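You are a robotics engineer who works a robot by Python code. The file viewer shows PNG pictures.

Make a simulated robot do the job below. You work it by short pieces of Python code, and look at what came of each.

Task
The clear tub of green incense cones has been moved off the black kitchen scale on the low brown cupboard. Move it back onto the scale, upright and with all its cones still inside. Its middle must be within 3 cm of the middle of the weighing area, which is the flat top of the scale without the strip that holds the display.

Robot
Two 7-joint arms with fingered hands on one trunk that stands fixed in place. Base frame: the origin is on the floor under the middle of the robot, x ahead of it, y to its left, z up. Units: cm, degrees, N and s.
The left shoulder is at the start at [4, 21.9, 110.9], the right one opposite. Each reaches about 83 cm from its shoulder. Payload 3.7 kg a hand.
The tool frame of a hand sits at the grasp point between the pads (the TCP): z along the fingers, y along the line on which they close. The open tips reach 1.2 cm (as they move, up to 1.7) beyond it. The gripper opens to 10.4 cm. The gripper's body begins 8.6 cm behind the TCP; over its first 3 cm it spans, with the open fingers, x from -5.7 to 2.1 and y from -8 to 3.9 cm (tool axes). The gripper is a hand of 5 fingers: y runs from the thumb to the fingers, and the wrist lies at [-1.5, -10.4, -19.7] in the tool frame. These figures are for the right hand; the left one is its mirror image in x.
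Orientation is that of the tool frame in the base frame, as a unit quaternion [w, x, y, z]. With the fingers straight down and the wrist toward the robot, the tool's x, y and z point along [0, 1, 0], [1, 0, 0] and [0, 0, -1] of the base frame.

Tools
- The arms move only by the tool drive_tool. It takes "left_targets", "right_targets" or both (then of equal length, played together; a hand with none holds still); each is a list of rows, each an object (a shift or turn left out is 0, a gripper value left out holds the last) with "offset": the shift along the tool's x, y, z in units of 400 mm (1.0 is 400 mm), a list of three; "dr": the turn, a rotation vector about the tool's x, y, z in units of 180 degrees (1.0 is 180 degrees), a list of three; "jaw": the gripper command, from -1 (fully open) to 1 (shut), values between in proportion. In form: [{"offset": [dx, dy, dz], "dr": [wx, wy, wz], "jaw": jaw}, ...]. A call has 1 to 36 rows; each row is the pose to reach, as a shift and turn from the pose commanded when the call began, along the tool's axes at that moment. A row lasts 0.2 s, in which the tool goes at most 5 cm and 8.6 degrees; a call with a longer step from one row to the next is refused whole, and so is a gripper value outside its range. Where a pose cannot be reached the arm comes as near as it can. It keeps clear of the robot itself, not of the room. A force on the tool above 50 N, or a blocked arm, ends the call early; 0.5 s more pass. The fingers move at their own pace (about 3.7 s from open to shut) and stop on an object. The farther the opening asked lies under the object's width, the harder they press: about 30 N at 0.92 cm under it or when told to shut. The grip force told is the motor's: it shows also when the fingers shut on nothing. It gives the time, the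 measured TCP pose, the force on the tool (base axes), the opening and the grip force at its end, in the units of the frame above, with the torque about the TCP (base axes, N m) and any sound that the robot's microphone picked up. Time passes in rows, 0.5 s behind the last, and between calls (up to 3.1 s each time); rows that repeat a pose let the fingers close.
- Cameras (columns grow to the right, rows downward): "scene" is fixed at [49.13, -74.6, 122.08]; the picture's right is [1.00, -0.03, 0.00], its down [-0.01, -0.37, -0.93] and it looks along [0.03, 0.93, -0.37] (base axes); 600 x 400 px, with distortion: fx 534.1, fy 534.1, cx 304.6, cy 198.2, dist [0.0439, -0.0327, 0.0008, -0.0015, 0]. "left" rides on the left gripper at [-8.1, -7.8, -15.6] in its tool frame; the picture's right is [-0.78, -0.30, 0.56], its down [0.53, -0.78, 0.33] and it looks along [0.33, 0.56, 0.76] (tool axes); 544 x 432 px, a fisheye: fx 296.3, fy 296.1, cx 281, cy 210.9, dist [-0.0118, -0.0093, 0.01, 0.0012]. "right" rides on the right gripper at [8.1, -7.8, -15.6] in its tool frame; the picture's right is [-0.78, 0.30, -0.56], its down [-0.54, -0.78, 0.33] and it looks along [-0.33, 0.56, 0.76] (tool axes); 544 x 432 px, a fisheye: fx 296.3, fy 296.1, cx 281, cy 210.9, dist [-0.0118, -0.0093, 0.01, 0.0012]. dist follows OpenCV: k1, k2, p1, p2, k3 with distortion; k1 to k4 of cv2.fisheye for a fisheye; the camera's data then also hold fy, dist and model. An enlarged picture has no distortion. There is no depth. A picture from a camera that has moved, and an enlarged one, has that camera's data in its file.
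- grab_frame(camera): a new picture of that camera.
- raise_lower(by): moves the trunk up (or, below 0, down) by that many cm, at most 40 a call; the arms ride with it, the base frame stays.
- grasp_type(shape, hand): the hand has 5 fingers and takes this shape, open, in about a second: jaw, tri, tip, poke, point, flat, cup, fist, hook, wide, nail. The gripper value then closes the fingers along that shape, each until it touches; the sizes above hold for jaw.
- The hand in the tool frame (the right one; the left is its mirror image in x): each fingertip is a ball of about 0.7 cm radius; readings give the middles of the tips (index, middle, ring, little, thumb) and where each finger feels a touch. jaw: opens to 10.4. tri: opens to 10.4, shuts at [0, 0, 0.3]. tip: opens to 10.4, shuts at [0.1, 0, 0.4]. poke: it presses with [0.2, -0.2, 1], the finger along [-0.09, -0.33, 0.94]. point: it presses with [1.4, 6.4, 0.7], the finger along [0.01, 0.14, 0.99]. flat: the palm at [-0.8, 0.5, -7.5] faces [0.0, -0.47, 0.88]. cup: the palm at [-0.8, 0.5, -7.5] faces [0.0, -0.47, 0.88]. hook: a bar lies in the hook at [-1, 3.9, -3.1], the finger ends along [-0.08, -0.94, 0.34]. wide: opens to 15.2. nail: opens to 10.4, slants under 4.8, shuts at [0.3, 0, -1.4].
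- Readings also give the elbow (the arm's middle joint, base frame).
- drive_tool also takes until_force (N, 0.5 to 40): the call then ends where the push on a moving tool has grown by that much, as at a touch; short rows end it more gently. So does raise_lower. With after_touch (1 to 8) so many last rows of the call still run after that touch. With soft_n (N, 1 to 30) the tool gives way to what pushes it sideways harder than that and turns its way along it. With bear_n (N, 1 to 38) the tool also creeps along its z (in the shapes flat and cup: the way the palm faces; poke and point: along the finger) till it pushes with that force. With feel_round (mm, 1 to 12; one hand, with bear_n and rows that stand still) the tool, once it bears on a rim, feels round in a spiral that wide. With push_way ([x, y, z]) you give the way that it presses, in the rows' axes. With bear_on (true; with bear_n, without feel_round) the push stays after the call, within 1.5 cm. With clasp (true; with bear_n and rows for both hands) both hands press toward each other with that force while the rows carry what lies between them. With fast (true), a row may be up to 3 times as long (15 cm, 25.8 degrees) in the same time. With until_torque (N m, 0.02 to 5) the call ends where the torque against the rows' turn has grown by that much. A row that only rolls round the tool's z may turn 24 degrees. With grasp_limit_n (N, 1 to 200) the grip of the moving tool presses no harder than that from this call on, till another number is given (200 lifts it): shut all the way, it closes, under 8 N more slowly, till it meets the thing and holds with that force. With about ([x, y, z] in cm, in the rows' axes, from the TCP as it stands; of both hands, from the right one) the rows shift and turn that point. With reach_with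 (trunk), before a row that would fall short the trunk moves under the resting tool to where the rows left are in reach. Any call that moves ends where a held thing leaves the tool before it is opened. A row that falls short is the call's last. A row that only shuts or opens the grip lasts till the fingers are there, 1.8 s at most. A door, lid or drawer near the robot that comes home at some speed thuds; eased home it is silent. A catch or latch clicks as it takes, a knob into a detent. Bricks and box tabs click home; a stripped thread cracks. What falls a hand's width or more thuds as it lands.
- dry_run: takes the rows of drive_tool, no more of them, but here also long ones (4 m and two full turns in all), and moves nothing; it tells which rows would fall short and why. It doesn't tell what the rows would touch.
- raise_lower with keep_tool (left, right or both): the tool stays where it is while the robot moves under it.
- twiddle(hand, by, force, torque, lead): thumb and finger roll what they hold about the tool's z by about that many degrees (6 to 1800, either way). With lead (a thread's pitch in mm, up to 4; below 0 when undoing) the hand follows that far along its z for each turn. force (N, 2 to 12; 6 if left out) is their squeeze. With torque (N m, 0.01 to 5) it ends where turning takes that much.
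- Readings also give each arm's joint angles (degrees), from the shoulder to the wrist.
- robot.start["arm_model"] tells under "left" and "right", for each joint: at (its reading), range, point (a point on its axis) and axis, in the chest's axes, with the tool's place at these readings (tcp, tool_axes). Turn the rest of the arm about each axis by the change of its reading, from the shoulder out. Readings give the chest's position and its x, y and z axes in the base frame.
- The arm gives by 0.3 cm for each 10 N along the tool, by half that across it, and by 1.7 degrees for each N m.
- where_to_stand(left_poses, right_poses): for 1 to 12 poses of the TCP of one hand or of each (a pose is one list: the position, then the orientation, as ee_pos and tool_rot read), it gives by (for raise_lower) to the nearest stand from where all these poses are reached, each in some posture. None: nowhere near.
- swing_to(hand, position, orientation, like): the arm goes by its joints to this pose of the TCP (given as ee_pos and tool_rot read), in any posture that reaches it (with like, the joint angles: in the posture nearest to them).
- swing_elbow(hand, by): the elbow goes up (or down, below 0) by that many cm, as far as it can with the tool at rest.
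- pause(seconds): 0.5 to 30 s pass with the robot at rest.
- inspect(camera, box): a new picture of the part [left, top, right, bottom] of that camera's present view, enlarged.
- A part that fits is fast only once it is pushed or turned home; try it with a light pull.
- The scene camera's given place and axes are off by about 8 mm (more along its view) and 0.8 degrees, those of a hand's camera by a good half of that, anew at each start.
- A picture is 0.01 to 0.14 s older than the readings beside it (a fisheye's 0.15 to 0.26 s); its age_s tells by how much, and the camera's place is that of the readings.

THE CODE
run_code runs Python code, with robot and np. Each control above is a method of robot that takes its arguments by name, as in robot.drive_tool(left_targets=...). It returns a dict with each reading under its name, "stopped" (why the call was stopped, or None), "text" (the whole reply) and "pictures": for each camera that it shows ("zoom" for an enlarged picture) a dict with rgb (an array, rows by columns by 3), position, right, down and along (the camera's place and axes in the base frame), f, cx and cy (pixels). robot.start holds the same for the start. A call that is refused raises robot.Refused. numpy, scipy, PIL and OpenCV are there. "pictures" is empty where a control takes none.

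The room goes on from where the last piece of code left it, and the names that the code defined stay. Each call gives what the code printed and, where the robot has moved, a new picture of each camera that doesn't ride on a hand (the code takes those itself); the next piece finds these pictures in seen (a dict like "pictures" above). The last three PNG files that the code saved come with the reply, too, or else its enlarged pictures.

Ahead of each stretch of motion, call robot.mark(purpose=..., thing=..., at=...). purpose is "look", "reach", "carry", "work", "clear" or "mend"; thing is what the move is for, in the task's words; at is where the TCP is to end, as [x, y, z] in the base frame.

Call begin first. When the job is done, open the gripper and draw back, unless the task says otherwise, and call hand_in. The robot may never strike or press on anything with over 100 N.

Request:
begin()

```text
The code runs in /workdir/runs/start0.
t: 0.0
left_ee_pos: [56.1, 18.19, 107.05]
left_tool_rot: [0.0, 0.707, 0.707, -0.001]
left_contact_force: [0.0, 0.1, 0.3]
left_ft_torque: [-0.01, -0.01, -0.01]
left_opening: 10.36
left_grip_force: 0.1
left_shape: jaw
left_fingertips: [[-0.57, 5.91, 0.29], [1.1, 5.9, 0.4], [2.83, 5.94, 0.04], [4.23, 5.68, -1.83], [0.01, -5.89, 0.16]]
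left_joint angles: [79.9, 30.6, -42.8, 94.2, 50.3, -106.9, 40.4]
left_elbow: [31.98, 36.89, 107.57]
right_ee_pos: [44.53, -23.2, 102.76]
right_tool_rot: [-0.001, 0.707, 0.707, -0.001]
right_contact_force: [0.3, -0.6, -0.4]
right_ft_torque: [0.01, 0.04, -0.01]
right_opening: 10.37
right_grip_force: 0.1
right_shape: jaw
right_fingertips: [[0.59, 5.81, 0.37], [-1.11, 5.87, 0.44], [-2.78, 5.9, -0.05], [-4.29, 5.74, -1.91], [-0.03, -5.89, 0.19]]
right_joint angles: [67.9, 50.5, -36.4, 124.3, 62.3, -108.9, 52.1]
right_elbow: [24.16, -45.41, 104.51]
trunk travel left (down, up): [-34.6, 12.5]
chest position: [0.26, -0.02, 110.79]
chest axes: [[1.0, 0.0, -0.0022], [0.0, 1.0, 0.0004], [0.0022, -0.0004, 1.0]]
at 0 s; pictures: scene
```

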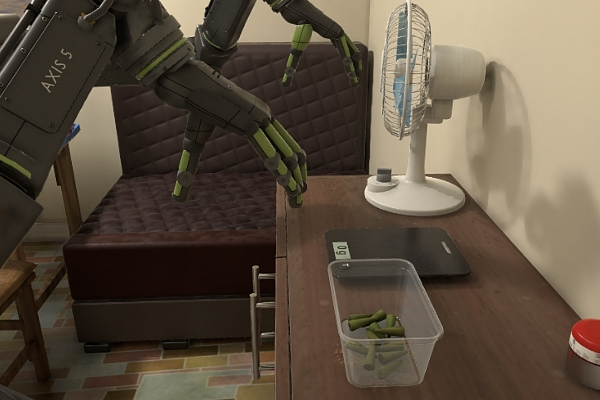

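```python
from PIL import Image
import cv2, json
print(robot.start.keys())
print(robot.start['arm_model'])
P={}
for c in ['scene','left','right']:
    r=robot.grab_frame(camera=c)
    p=r['pictures'][c]; P[c]=p
    print(c,{k:v for k,v in p.items() if k!='rgb'})
    Image.fromarray(p['rgb']).resize((p['rgb'].shape[1]*2,p['rgb'].shape[0]*2),Image.LANCZOS).save(f'{c}0.png')
```

```text
dict_keys(['stopped', 'text', 't', 'left_ee_pos', 'left_tool_rot', 'left_contact_force', 'left_ft_torque', 'left_opening', 'left_grip_force', 'left_shape', 'left_fingertips', 'left_joint angles', 'left_elbow', 'right_ee_pos', 'right_tool_rot', 'right_contact_force', 'right_ft_torque', 'right_opening', 'right_grip_force', 'right_shape', 'right_fingertips', 'right_joint angles', 'right_elbow', 'trunk travel left (down, up)', 'chest position', 'chest axes', 'pictures', 'arm_model'])
{'left': {'at': [79.87, 30.63, -42.77, 94.23, 50.27, -106.92, 40.43], 'range': [[-66.0, 170.0], [-23.0, 147.0], [-147.0, 147.0], [2.0, 144.0], [-164.0, 164.0], [-115.0, 115.0], [-172.0, 172.0]], 'point': [[3.76, 15.11, 0.06], [3.76, 21.96, 0.06], [11.82, 26.81, -1.37], [31.58, 36.95, -3.36], [37.13, 32.07, 2.73], [45.18, 19.73, 16.12], [48.5, 19.73, 11.74]], 'axis': [[0.0, -1.0, 0.0004], [0.1737, 0.0004, 0.9848], [-0.8474, -0.5094, 0.1497], [0.2504, -0.632, -0.7334], [-0.4044, 0.62, -0.6724], [-0.5165, -0.7615, -0.3916], [-0.6045, 0.0003, 0.7966]], 'slides': [False, False, False, False, False, False, False], 'tcp': [55.69, 18.22, -3.57], 'tool_axes': [[-0.0001, 1.0, -0.0005], [1.0, 0.0001, 0.0033], [0.0033, -0.0005, -1.0]]}, 'right': {'at': [67.85, 50.53, -36.36, 124.34, 62.28, -108.88, 52.09], 'range': [[-66.0, 170.0], [-23.0, 147.0], [-147.0, 147.0], [2.0, 144.0], [-164.0, 164.0], [-115.0, 115.0], [-172.0, 172.0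]], 'point': [[3.76, -15.01, 0.07], [3.76, -21.87, 0.08], [9.37, -29.21, -2.19], [23.9, -45.6, -6.32], [28.2, -39.45, -0.36], [33.52, -24.58, 11.76], [36.85, -24.58, 7.38]], 'axis': [[0.0, -1.0, 0.0004], [-0.375, -0.0004, -0.927], [0.5893, -0.7721, -0.238], [-0.354, -0.5115, 0.783], [0.2673, 0.7469, 0.6088], [0.6287, -0.614, 0.4773], [0.6045, -0.0002, -0.7966]], 'slides': [False, False, False, False, False, False, False], 'tcp': [44.03, -23.09, -7.93], 'tool_axes': [[-0.0004, 1.0, -0.0006], [1.0, 0.0004, 0.0033], [0.0033, -0.0006, -1.0]]}}
scene {'position': array([ 49.13, -74.6 , 122.08]), 'right': array([ 0.9994, -0.0338,  0.    ]), 'down': array([-0.0126, -0.3725, -0.9279]), 'along': array([ 0.0314,  0.9274, -0.3727]), 'f': 534.1, 'cx': 304.6, 'cy': 198.2, 'fy': 534.1, 'dist': array([ 0.0439, -0.0327,  0.0008, -0.0015,  0.    ]), 'model': 'radial', 'age_s': 0.045}
left {'position': array([ 48.42,   9.85, 122.66]), 'right': array([-0.2971, -0.776 , -0.5563]), 'down': array([-0.7764,  0.5354, -0.3324]), 'along': array([ 0.5558,  0.3332, -0.7617]), 'f': 296.3, 'cx': 281.0, 'cy': 210.9, 'fy': 296.1, 'dist': array([-0.0118, -0.0093,  0.01  ,  0.0012]), 'model': 'fisheye', 'age_s': 0.167}
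right {'position': array([ 36.77, -15.07, 118.14]), 'right': array([ 0.2968, -0.7771,  0.5551]), 'down': array([-0.7769, -0.5344, -0.3328]), 'along': array([ 0.5553, -0.3325, -0.7624]), 'f': 296.3, 'cx': 281.0, 'cy': 210.9, 'fy': 296.1, 'dist': array([-0.0118, -0.0093,  0.01  ,  0.0012]), 'model': 'fisheye', 'age_s': 0.206}
at 0 s; pictures: scene0.png, left0.png, right0.png
```

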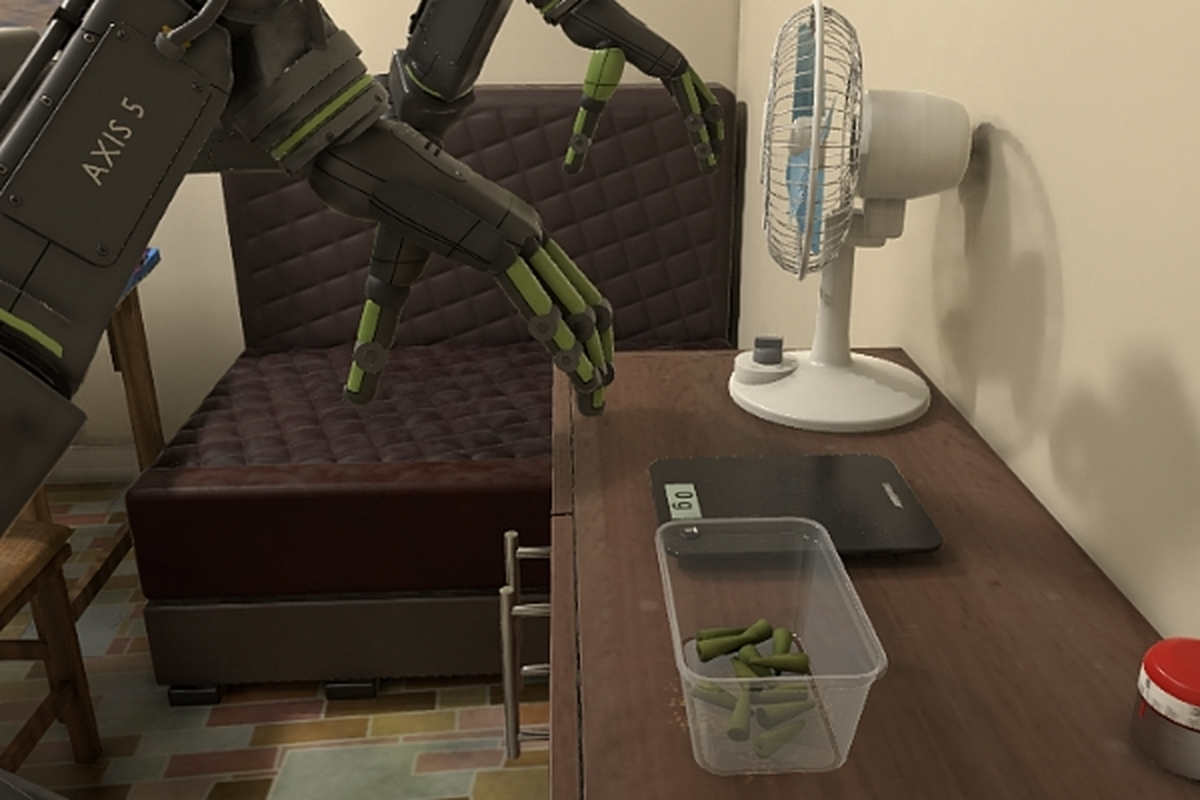

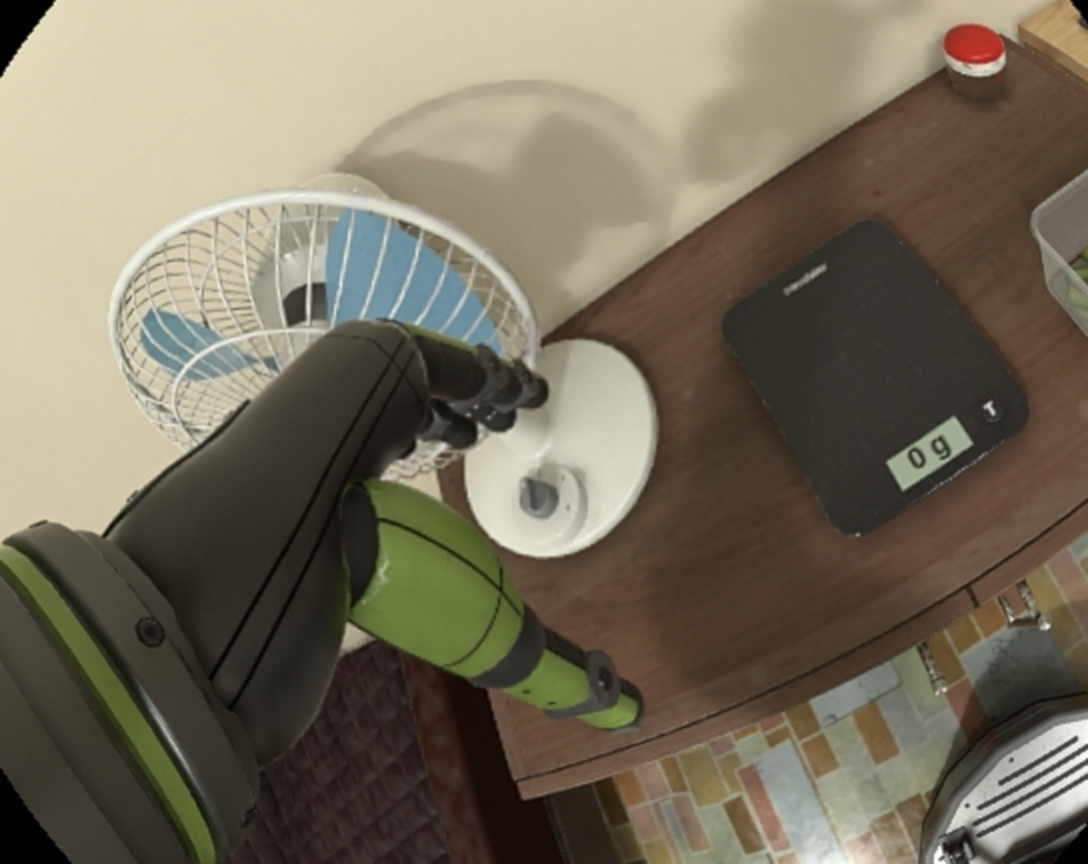

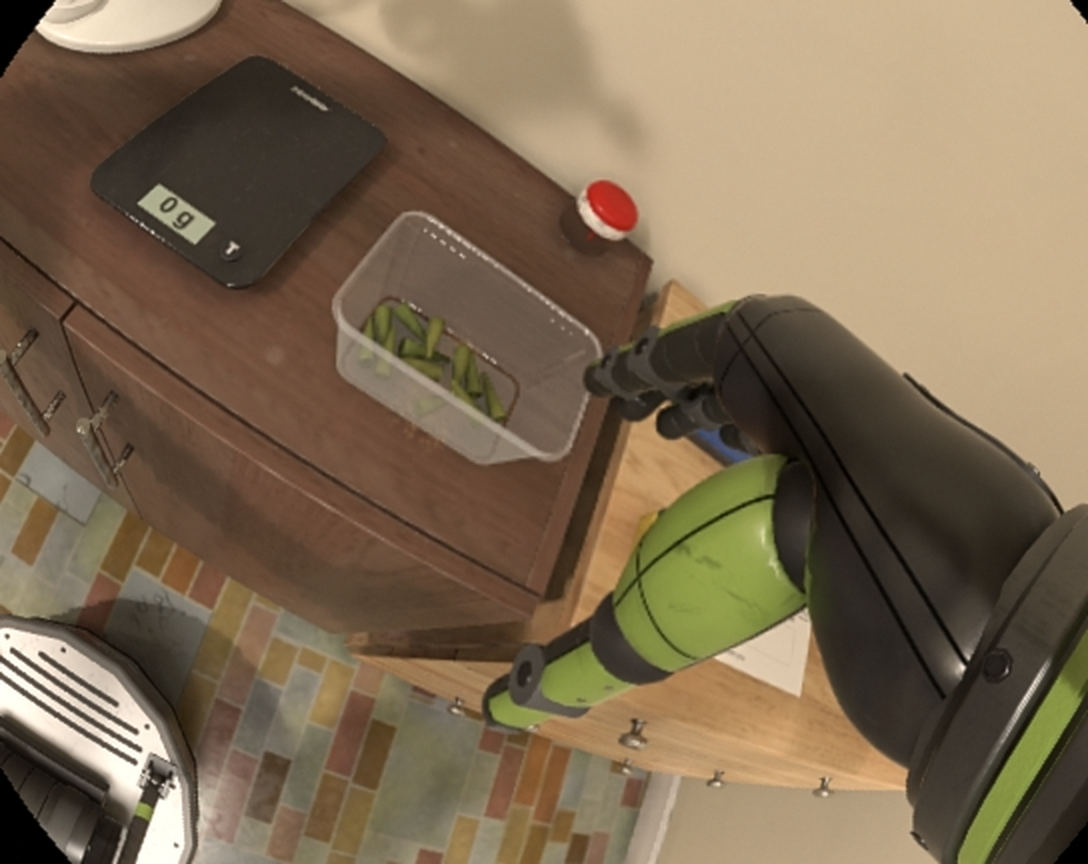

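```python
Z={}
def zoom(name,cam,box):
    r=robot.inspect(camera=cam,box=box)
    p=r['pictures']['zoom']; Z[name]=p
    print(name,p['rgb'].shape,{k:v for k,v in p.items() if k!='rgb'})
    Image.fromarray(p['rgb']).save(name+'.png')
    return p
zoom('s_tub','scene',[310,245,460,395])
zoom('r_tub','right',[155,95,315,245])
zoom('s_scale','scene',[315,200,485,300])
```

```text
s_tub (396, 600, 3) {'position': array([ 49.13, -74.6 , 122.08]), 'right': array([ 0.9994, -0.0338,  0.    ]), 'down': array([-0.0126, -0.3725, -0.9279]), 'along': array([ 0.0314,  0.9274, -0.3727]), 'f': 1419.2, 'cx': 86.9, 'cy': -124.0, 'age_s': 0.045}
r_tub (544, 544, 3) {'position': array([ 36.77, -15.07, 118.14]), 'right': array([ 0.2968, -0.7771,  0.5551]), 'down': array([-0.7769, -0.5344, -0.3328]), 'along': array([ 0.5553, -0.3325, -0.7624]), 'f': 899.9, 'cx': 434.0, 'cy': 415.9, 'age_s': 0.206}
s_scale (396, 600, 3) {'position': array([ 49.13, -74.6 , 122.08]), 'right': array([ 0.9994, -0.0338,  0.    ]), 'down': array([-0.0126, -0.3725, -0.9279]), 'along': array([ 0.0314,  0.9274, -0.3727]), 'f': 1891.8, 'cx': -37.0, 'cy': 14.8, 'age_s': 0.045}
at 0 s; pictures: s_tub.png, r_tub.png, s_scale.png
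```

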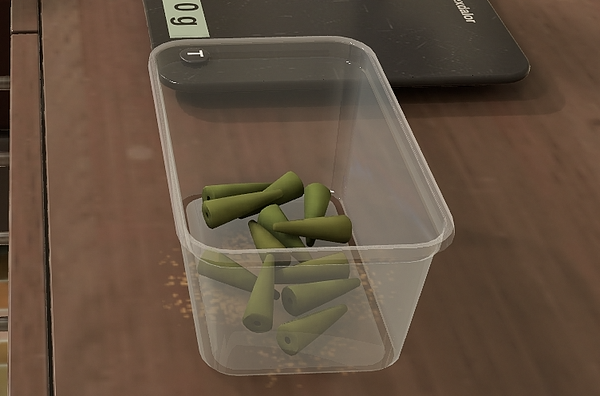

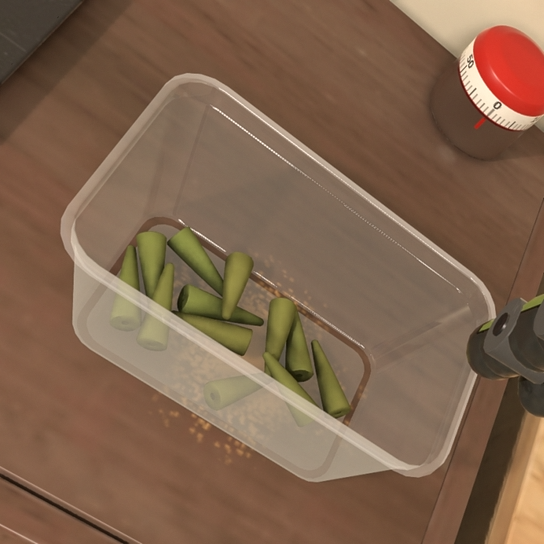

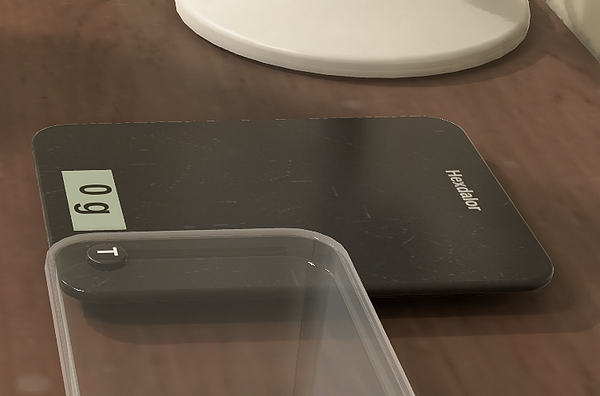

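```python
zoom('r_scale','right',[40,15,200,155])
zoom('l_scale','left',[350,100,525,275])
zoom('l_tub','left',[440,0,544,180])
```

```text
r_scale (544, 544, 3) {'position': array([ 36.77, -15.07, 118.14]), 'right': array([ 0.2968, -0.7771,  0.5551]), 'down': array([-0.7769, -0.5344, -0.3328]), 'along': array([ 0.5553, -0.3325, -0.7624]), 'f': 497.6, 'cx': 685.2, 'cy': 599.4, 'age_s': 0.206}
l_scale (544, 544, 3) {'position': array([ 48.42,   9.85, 122.66]), 'right': array([-0.2971, -0.776 , -0.5563]), 'down': array([-0.7764,  0.5354, -0.3324]), 'along': array([ 0.5558,  0.3332, -0.7617]), 'f': 577.3, 'cx': -137.5, 'cy': 341.5, 'age_s': 0.167}
l_tub (544, 544, 3) {'position': array([ 48.42,   9.85, 122.66]), 'right': array([-0.2971, -0.776 , -0.5563]), 'down': array([-0.7764,  0.5354, -0.3324]), 'along': array([ 0.5558,  0.3332, -0.7617]), 'f': 268.3, 'cx': -31.5, 'cy': 575.1, 'age_s': 0.167}
at 0 s; pictures: r_scale.png, l_scale.png, l_tub.png
```

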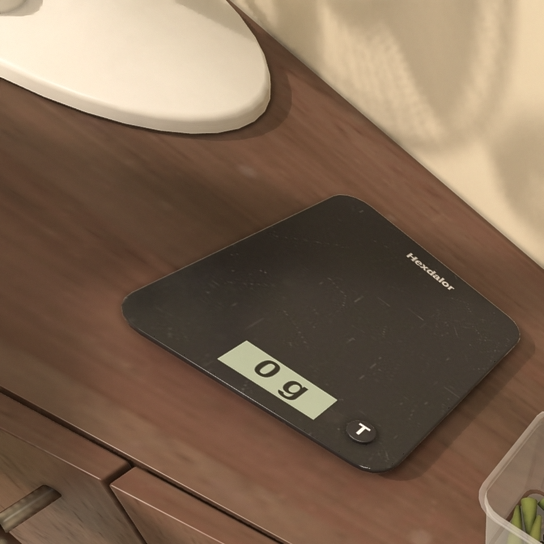

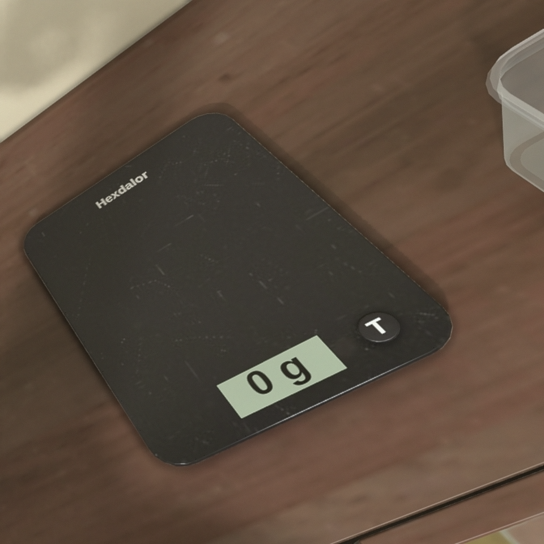

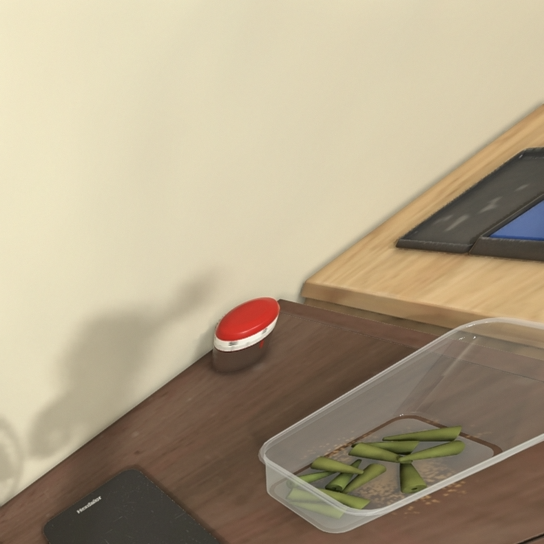

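```python
def ray(p,u,v):
    if 'dist' in p:
        K=np.array([[p['f'],0,p['cx']],[0,p['fy'],p['cy']],[0,0,1.]])
        pt=np.array([[[u,v]]],float)
        if p['model']=='fisheye': x,y=cv2.fisheye.undistortPoints(pt,K,np.array(p['dist']))[0,0]
        else: x,y=cv2.undistortPoints(pt,K,np.array(p['dist']))[0,0]
    else:
        x=(u-p['cx'])/p['f']; y=(v-p['cy'])/p['f']
    d=x*p['right']+y*p['down']+p['along']
    return np.array(p['position'],float), d/np.linalg.norm(d)
def tri(obs):
    A=np.zeros((3,3));b=np.zeros(3);R=[]
    for p,u,v in obs:
        o,d=ray(p,u,v);M=np.eye(3)-np.outer(d,d);A+=M;b+=M@o;R.append((o,M))
    X=np.linalg.solve(A,b)
    return X.round(2),[round(float(np.linalg.norm(M@(X-o))),2) for o,M in R]
def onz(p,u,v,z):
    o,d=ray(p,u,v);return o+d*(z-o[2])/d[2]
def proj(p,X):
    X=np.atleast_2d(X)-p['position']
    c=np.stack([X@p['right'],X@p['down'],X@p['along']],1)
    if 'dist' in p:
        K=np.array([[p['f'],0,p['cx']],[0,p['fy'],p['cy']],[0,0,1.]])
        if p['model']=='fisheye': return cv2.fisheye.projectPoints(c[None],np.zeros(3),np.zeros(3),K,np.array(p['dist']))[0][0]
        return cv2.projectPoints(c,np.zeros(3),np.zeros(3),K,np.array(p['dist']))[0][:,0]
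    return np.stack([c[:,0]/c[:,2]*p['f']+p['cx'],c[:,1]/c[:,2]*p['f']+p['cy']],1)
S,R_,L=Z['s_scale'],Z['r_scale'],Z['l_scale']
pts={'disp near left':[(S,61.5,171),(R_,217.5,358.5),(L,241,418)],
'disp far left':[(S,110,170),(R_,246,341),(L,217,385)],
'disp far right':[(S,126.5,229),(R_,337,399.5),(L,317.5,335.5)],
'disp near right':[(S,74,230.5),(R_,312,420),(L,347,367.5)],
'T':[(S,108,252),(R_,362,429),(L,377,326)],
'Hex':[(S,463,190),(R_,430,272),(L,122,189)]}
for k,o in pts.items():
    print(k,tri(o),tri(o[1:]),tri(o[:2]))
St,Rt,Lt=Z['s_tub'],Z['r_tub'],Z['l_tub']
print('rim corners')
print(tri([(St,153,47),(Rt,63,232),(Lt,261,455)]))
print(tri([(St,362,42),(Rt,188,74)]))
print(tri([(St,448,242),(Rt,494,300),(Lt,485,319)]))
print(tri([(St,190,248),(Rt,425,473)]))
print('bottom')
print(tri([(St,215,370),(Rt,315,481)]))
print('cones')
print(tri([(St,206,213),(Rt,152,341)]))
print(tri([(St,288,340),(Rt,306,420)]))
```

```text
disp near left (array([57.22,  6.06, 81.88]), [0.72, 0.54, 0.24]) (array([57.57,  6.12, 82.01]), [0.2, 0.2]) (array([56.97,  5.59, 82.23]), [0.59, 0.59])
disp far left (array([59.53,  6.  , 81.95]), [0.74, 0.51, 0.27]) (array([59.9 ,  6.07, 82.05]), [0.16, 0.16]) (array([59.24,  5.55, 82.28]), [0.59, 0.59])
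disp far right (array([5.955e+01, 4.000e-02, 8.198e+01]), [0.65, 0.58, 0.18]) (array([59.83,  0.09, 82.15]), [0.27, 0.27]) (array([59.36, -0.32, 82.27]), [0.58, 0.58])
disp near right (array([5.719e+01, 8.000e-02, 8.187e+01]), [0.62, 0.5, 0.19]) (array([57.49,  0.13, 81.99]), [0.21, 0.21]) (array([57.01, -0.25, 82.15]), [0.53, 0.53])
T (array([58.47, -2.41, 82.18]), [0.66, 0.61, 0.19]) (array([58.76, -2.36, 82.34]), [0.3, 0.3]) (array([58.29, -2.77, 82.49]), [0.6, 0.6])
Hex (array([75.48,  2.88, 82.38]), [0.74, 0.52, 0.28]) (array([75.87,  2.93, 82.51]), [0.18, 0.18]) (array([75.13,  2.5 , 82.6 ]), [0.6, 0.6])
rim corners
(array([ 58.41, -11.08,  88.13]), [3.89, 2.15, 5.89])
(array([ 65.39, -12.05,  88.16]), [0.49, 0.49])
(array([ 65.23, -28.58,  88.23]), [0.47, 0.8, 0.38])
(array([ 55.19, -28.68,  88.24]), [0.56, 0.56])
bottom
(array([ 56.49, -26.85,  80.5 ]), [0.37, 0.37])
cones
(array([ 57.33, -16.98,  81.57]), [0.57, 0.57])
(array([ 59.59, -25.14,  80.34]), [0.03, 0.03])
at 0 s; pictures: none, as the robot has not moved
```

```python
np.set_printoptions(suppress=True,precision=2)
def rect(p,z,xr,yr,s=25):
    xs=np.arange(xr[1],xr[0],-1/s); ys=np.arange(yr[1],yr[0],-1/s)
    X,Y=np.meshgrid(xs,ys,indexing='ij')
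    uv=proj(p,np.stack([X.ravel(),Y.ravel(),np.full(X.size,z)],1)).reshape(*X.shape,2).astype(np.float32)
    im=cv2.remap(np.ascontiguousarray(p['rgb']),uv[...,0],uv[...,1],cv2.INTER_CUBIC)
    ov=im.copy()
    for x in range(int(np.ceil(xr[0]/2)*2),int(xr[1])+1,2):
        r=int(round((xr[1]-x)*s)); cv2.line(ov,(0,r),(im.shape[1],r),(0,255,255),1); cv2.putText(im,str(x),(2,r-2),0,0.4,(255,255,0),1);cv2.putText(ov,str(x),(2,r-2),0,0.4,(255,255,0),1)
    for y in range(int(np.ceil(yr[0]/2)*2),int(yr[1])+1,2):
        c=int(round((yr[1]-y)*s)); cv2.line(ov,(c,0),(c,im.shape[0]),(0,255,255),1); cv2.putText(im,str(y),(c+2,12),0,0.4,(255,255,0),1);cv2.putText(ov,str(y),(c+2,12),0,0.4,(255,255,0),1)
    return cv2.addWeighted(im,0.75,ov,0.25,0)
Image.fromarray(np.vstack([rect(p,88.2,(52,69),(-32,-8),30) for p in (St,Rt)])).save('a.png')
Image.fromarray(np.hstack([rect(p,82.0,(53,81),(-8,14),22) for p in (S,R_,L)])).save('b.png')
```

```text
at 0 s; pictures: a.png, b.png
```

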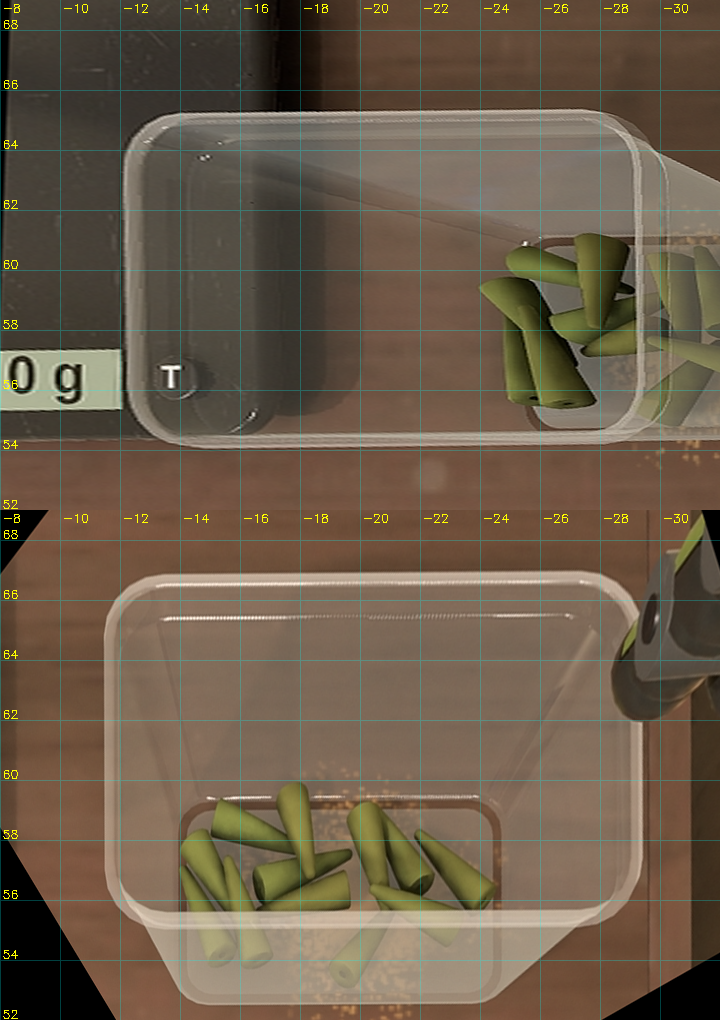

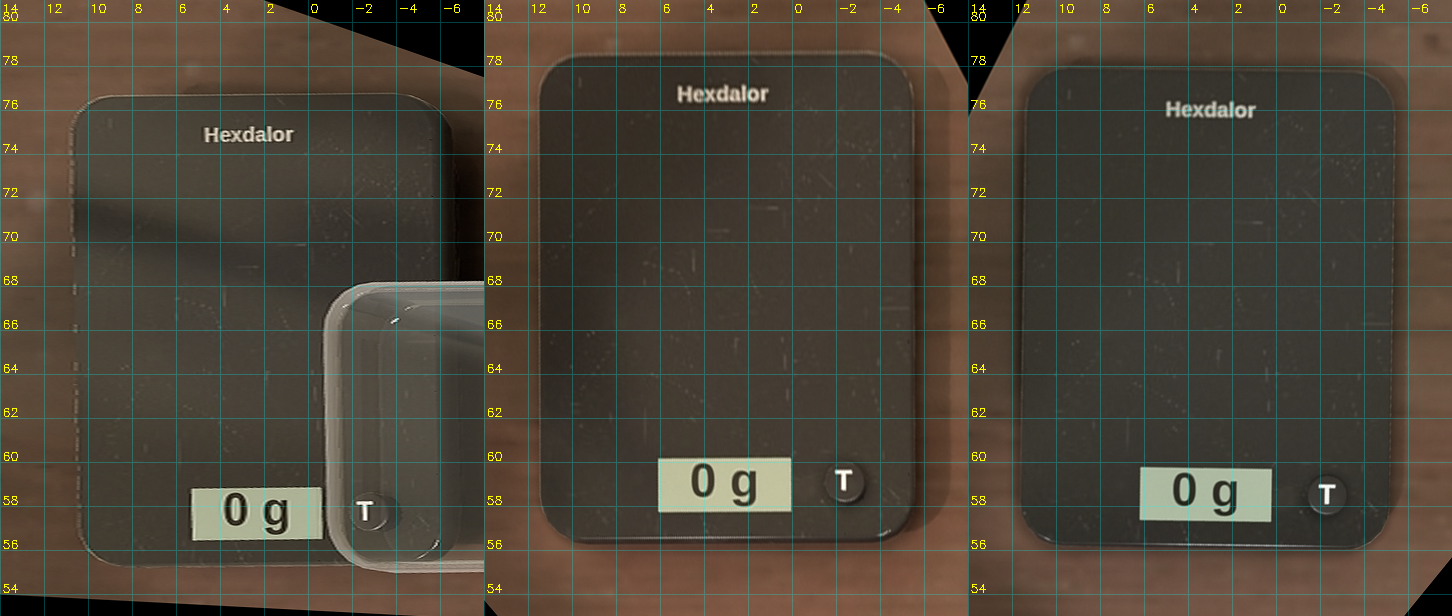

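```python
from scipy.spatial.transform import Rotation as Rot
def Rq(q): return Rot.from_quat([q[1],q[2],q[3],q[0]]).as_matrix()
st=robot.start
def tips(r,h): return np.array(r[h+'_ee_pos'])+np.array(r[h+'_fingertips'])@Rq(r[h+'_tool_rot']).T
def draw(p,X,name,sc=2,rad=0.7):
    im=cv2.resize(np.ascontiguousarray(p['rgb']),None,fx=sc,fy=sc,interpolation=cv2.INTER_CUBIC)
    for x,(u,v) in zip(X,proj(p,X)):
        d=(x-p['position'])@p['along']
        cv2.circle(im,(int((u+.5)*sc),int((v+.5)*sc)),max(1,int(rad/d*p['f']*sc)),(255,0,0),1)
    Image.fromarray(im).save(name)
a=zoom('s_rh','scene',[150,90,330,220]); b=zoom('s_lh','scene',[270,20,375,95])
draw(a,tips(st,'right'),'a.png');draw(b,tips(st,'left'),'b.png')
print(tips(st,'right'),proj(a,tips(st,'right')),proj(b,tips(st,'left')))
# side view of the right hand in plane y=-23.2
s=35
xs=np.arange(32,56,1/s); zs=np.arange(118,99,-1/s)
ZZ,XX=np.meshgrid(zs,xs,indexing='ij')
uv=proj(P['scene'],np.stack([XX.ravel(),np.full(XX.size,-23.2),ZZ.ravel()],1)).reshape(*XX.shape,2).astype(np.float32)
Image.fromarray(cv2.remap(np.ascontiguousarray(P['scene']['rgb']),uv[...,0],uv[...,1],cv2.INTER_CUBIC)).save('c.png')
```

```text
s_rh (396, 600, 3) {'position': array([ 49.13, -74.6 , 122.08]), 'right': array([ 1.  , -0.03,  0.  ]), 'down': array([-0.01, -0.37, -0.93]), 'along': array([ 0.03,  0.93, -0.37]), 'f': 1627.6, 'cx': 495.5, 'cy': 329.3, 'age_s': 0.045}
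s_lh (396, 600, 3) {'position': array([ 49.13, -74.6 , 122.08]), 'right': array([ 1.  , -0.03,  0.  ]), 'down': array([-0.01, -0.37, -0.93]), 'along': array([ 0.03,  0.93, -0.37]), 'f': 2836.8, 'cx': 204.6, 'cy': 942.9, 'age_s': 0.045}
[[ 50.34 -22.61 102.37]
 [ 50.4  -24.31 102.3 ]
 [ 50.43 -25.98 102.79]
 [ 50.28 -27.49 104.65]
 [ 38.64 -23.23 102.59]] [[479.43 297.22]
 [482.5  317.31]
 [484.8  322.11]
 [480.99 284.15]
 [131.05 302.  ]] [[506.57 314.76]
 [499.39 309.73]
 [494.26 290.31]
 [483.38 227.34]
 [140.99 309.27]]
at 0 s; pictures: a.png, b.png, c.png
```

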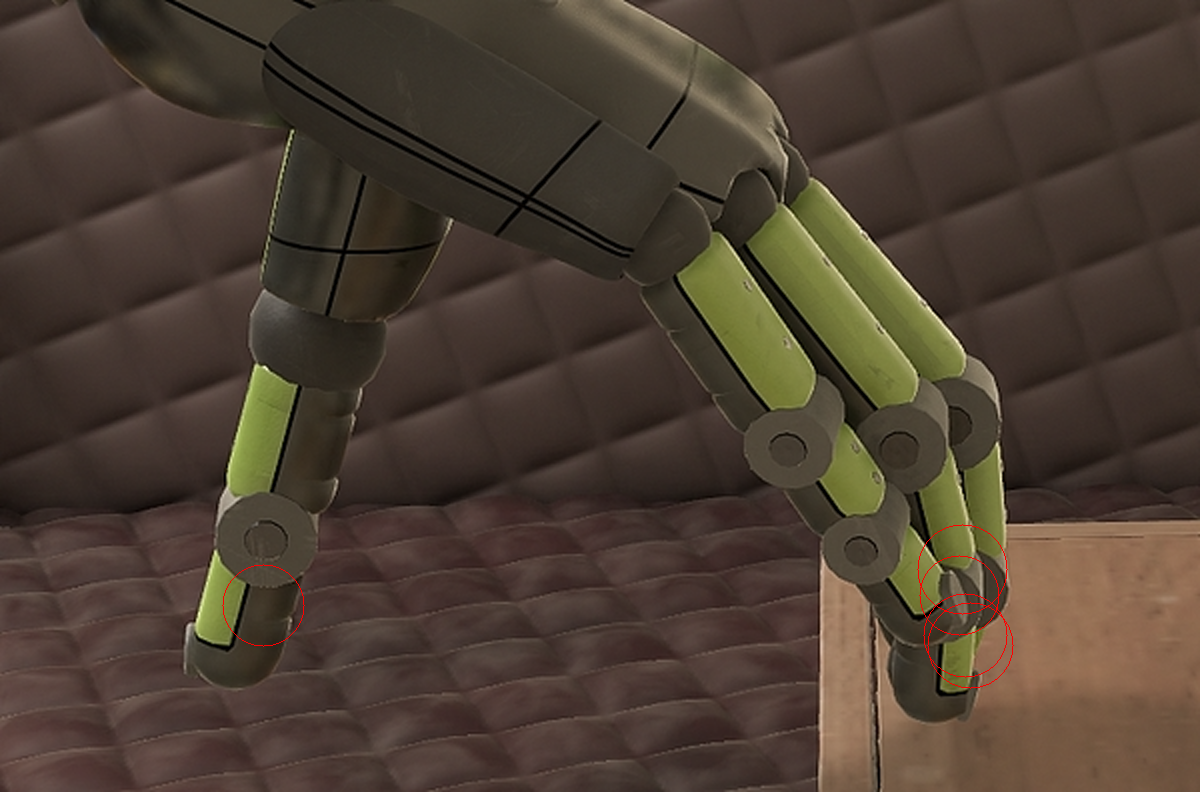

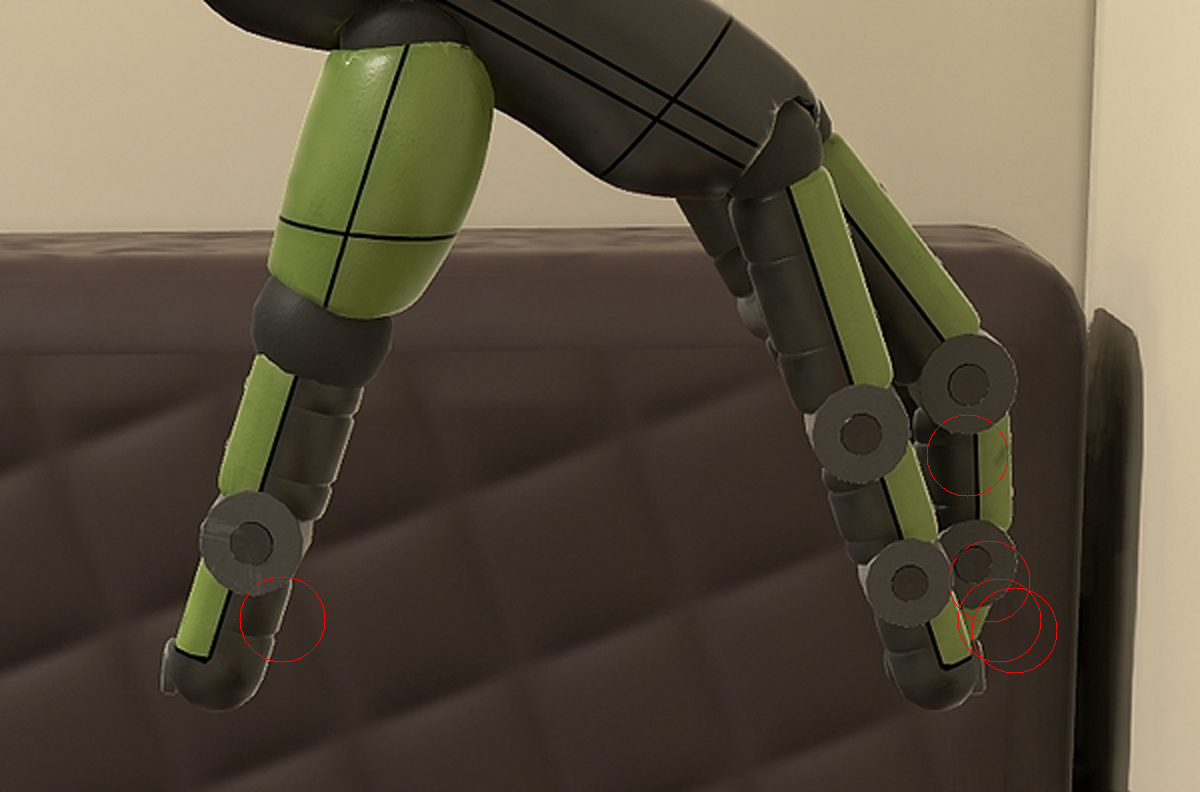

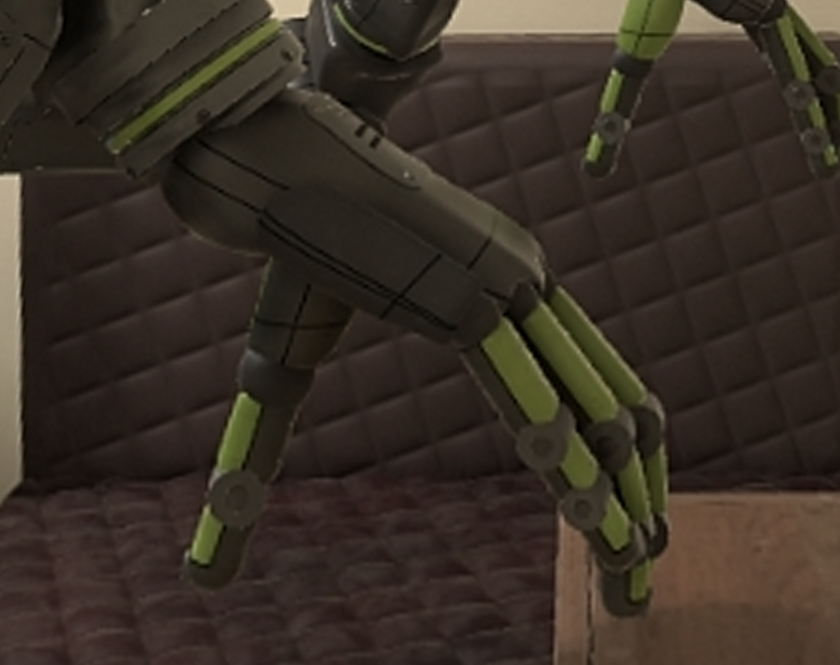

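```python
from scipy.optimize import least_squares
def adj(p,c):
    q=dict(p);Rm=Rot.from_rotvec(np.radians(c[3:])).as_matrix()
    q['position']=p['position']+c[:3]
    for k in('right','down','along'): q[k]=Rm@p[k]
    return q
def camidx(p): return int(np.argmin([np.linalg.norm(p['position']-P[c]['position']) for c in('scene','right','left')]))
tr,tl=tips(st,'right'),tips(st,'left')
known=[(Z['s_rh'],120,320,tr[4],1),(Z['s_rh'],466.5,339,tr[2],1),(Z['s_lh'],109,331.5,tl[4],1),(Z['s_lh'],465,332.5,tl[0],1),
(P['right'],254,352.5,tr[4],1.5),(P['right'],301.5,189,tr[0],1.5),(P['left'],310,353.5,tl[4],1.5),(P['left'],265,195,tl[0],1.5)]
free=dict(pts)
free['cone']=[(St,206,213),(Rt,152,341)]
free['c1']=[(St,362,42),(Rt,188,74),(Lt,261,455)]
free['c2']=[(St,448,242),(Rt,494,300)]
names=list(free)
def res(x):
    C=x[:18].reshape(3,6);X=x[18:].reshape(-1,3)
    r=[C[0,:3]/0.6,C[0,3:]/0.5,C[1,:3]/0.3,C[1,3:]/0.3,C[2,:3]/0.3,C[2,3:]/0.3]
    for p,u,v,Xk,w in known:
        o,d=ray(adj(p,C[camidx(p)]),u,v);r.append(np.cross(d,Xk-o)/(0.1*w))
    for n,Xk in zip(names,X):
        for p,u,v in free[n]:
            o,d=ray(adj(p,C[camidx(p)]),u,v);r.append(np.cross(d,Xk-o)/(0.4 if n in('c1','c2') else 0.06))
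    zs=X[[0,1,2,3,5],2]; r.append((zs-zs.mean())/0.05)
    return np.concatenate(r)
x0=np.concatenate([np.zeros(18)]+[tri(free[n])[0] for n in names])
so=least_squares(res,x0);C=so.x[:18].reshape(3,6);print(so.cost,C)
for n,X in zip(names,so.x[18:].reshape(-1,3)):print(n,X)
A=lambda p:adj(p,C[camidx(p)])
zs_=so.x[18:].reshape(-1,3)[:4,2].mean()
Image.fromarray(np.hstack([np.vstack([rect(A(p),z,(52,69),(-32,-8),25) for p in (St,Rt,Lt)]) for z in (88.2,88.8)])).save('a.png')
Image.fromarray(np.hstack([rect(A(p),zs_,(53,81),(-8,14),22) for p in (S,R_,L)])).save('b.png')
Image.fromarray(np.hstack([np.vstack([rect(A(p),z,(52,69),(-32,-8),25) for p in (St,Rt,Lt)]) for z in (80,80.6)])).save('c.png')
```

```text
13.009982745979041 [[ 0.07 -0.65  0.85 -0.04  0.24 -0.68]
 [-0.07  0.04 -0.26  0.31  0.29 -0.27]
 [ 0.07 -0.02 -0.01 -0.21  0.    0.5 ]]
disp near left [57.5   6.11 81.94]
disp far left [59.85  6.07 81.94]
disp far right [59.85  0.1  81.95]
disp near right [57.46  0.12 81.93]
T [58.75 -2.36 82.17]
Hex [76.16  3.03 81.96]
cone [ 57.62 -16.72  81.28]
c1 [ 65.72 -11.84  87.79]
c2 [ 65.7  -28.68  88.07]
at 0 s; pictures: a.png, b.png, c.png
```

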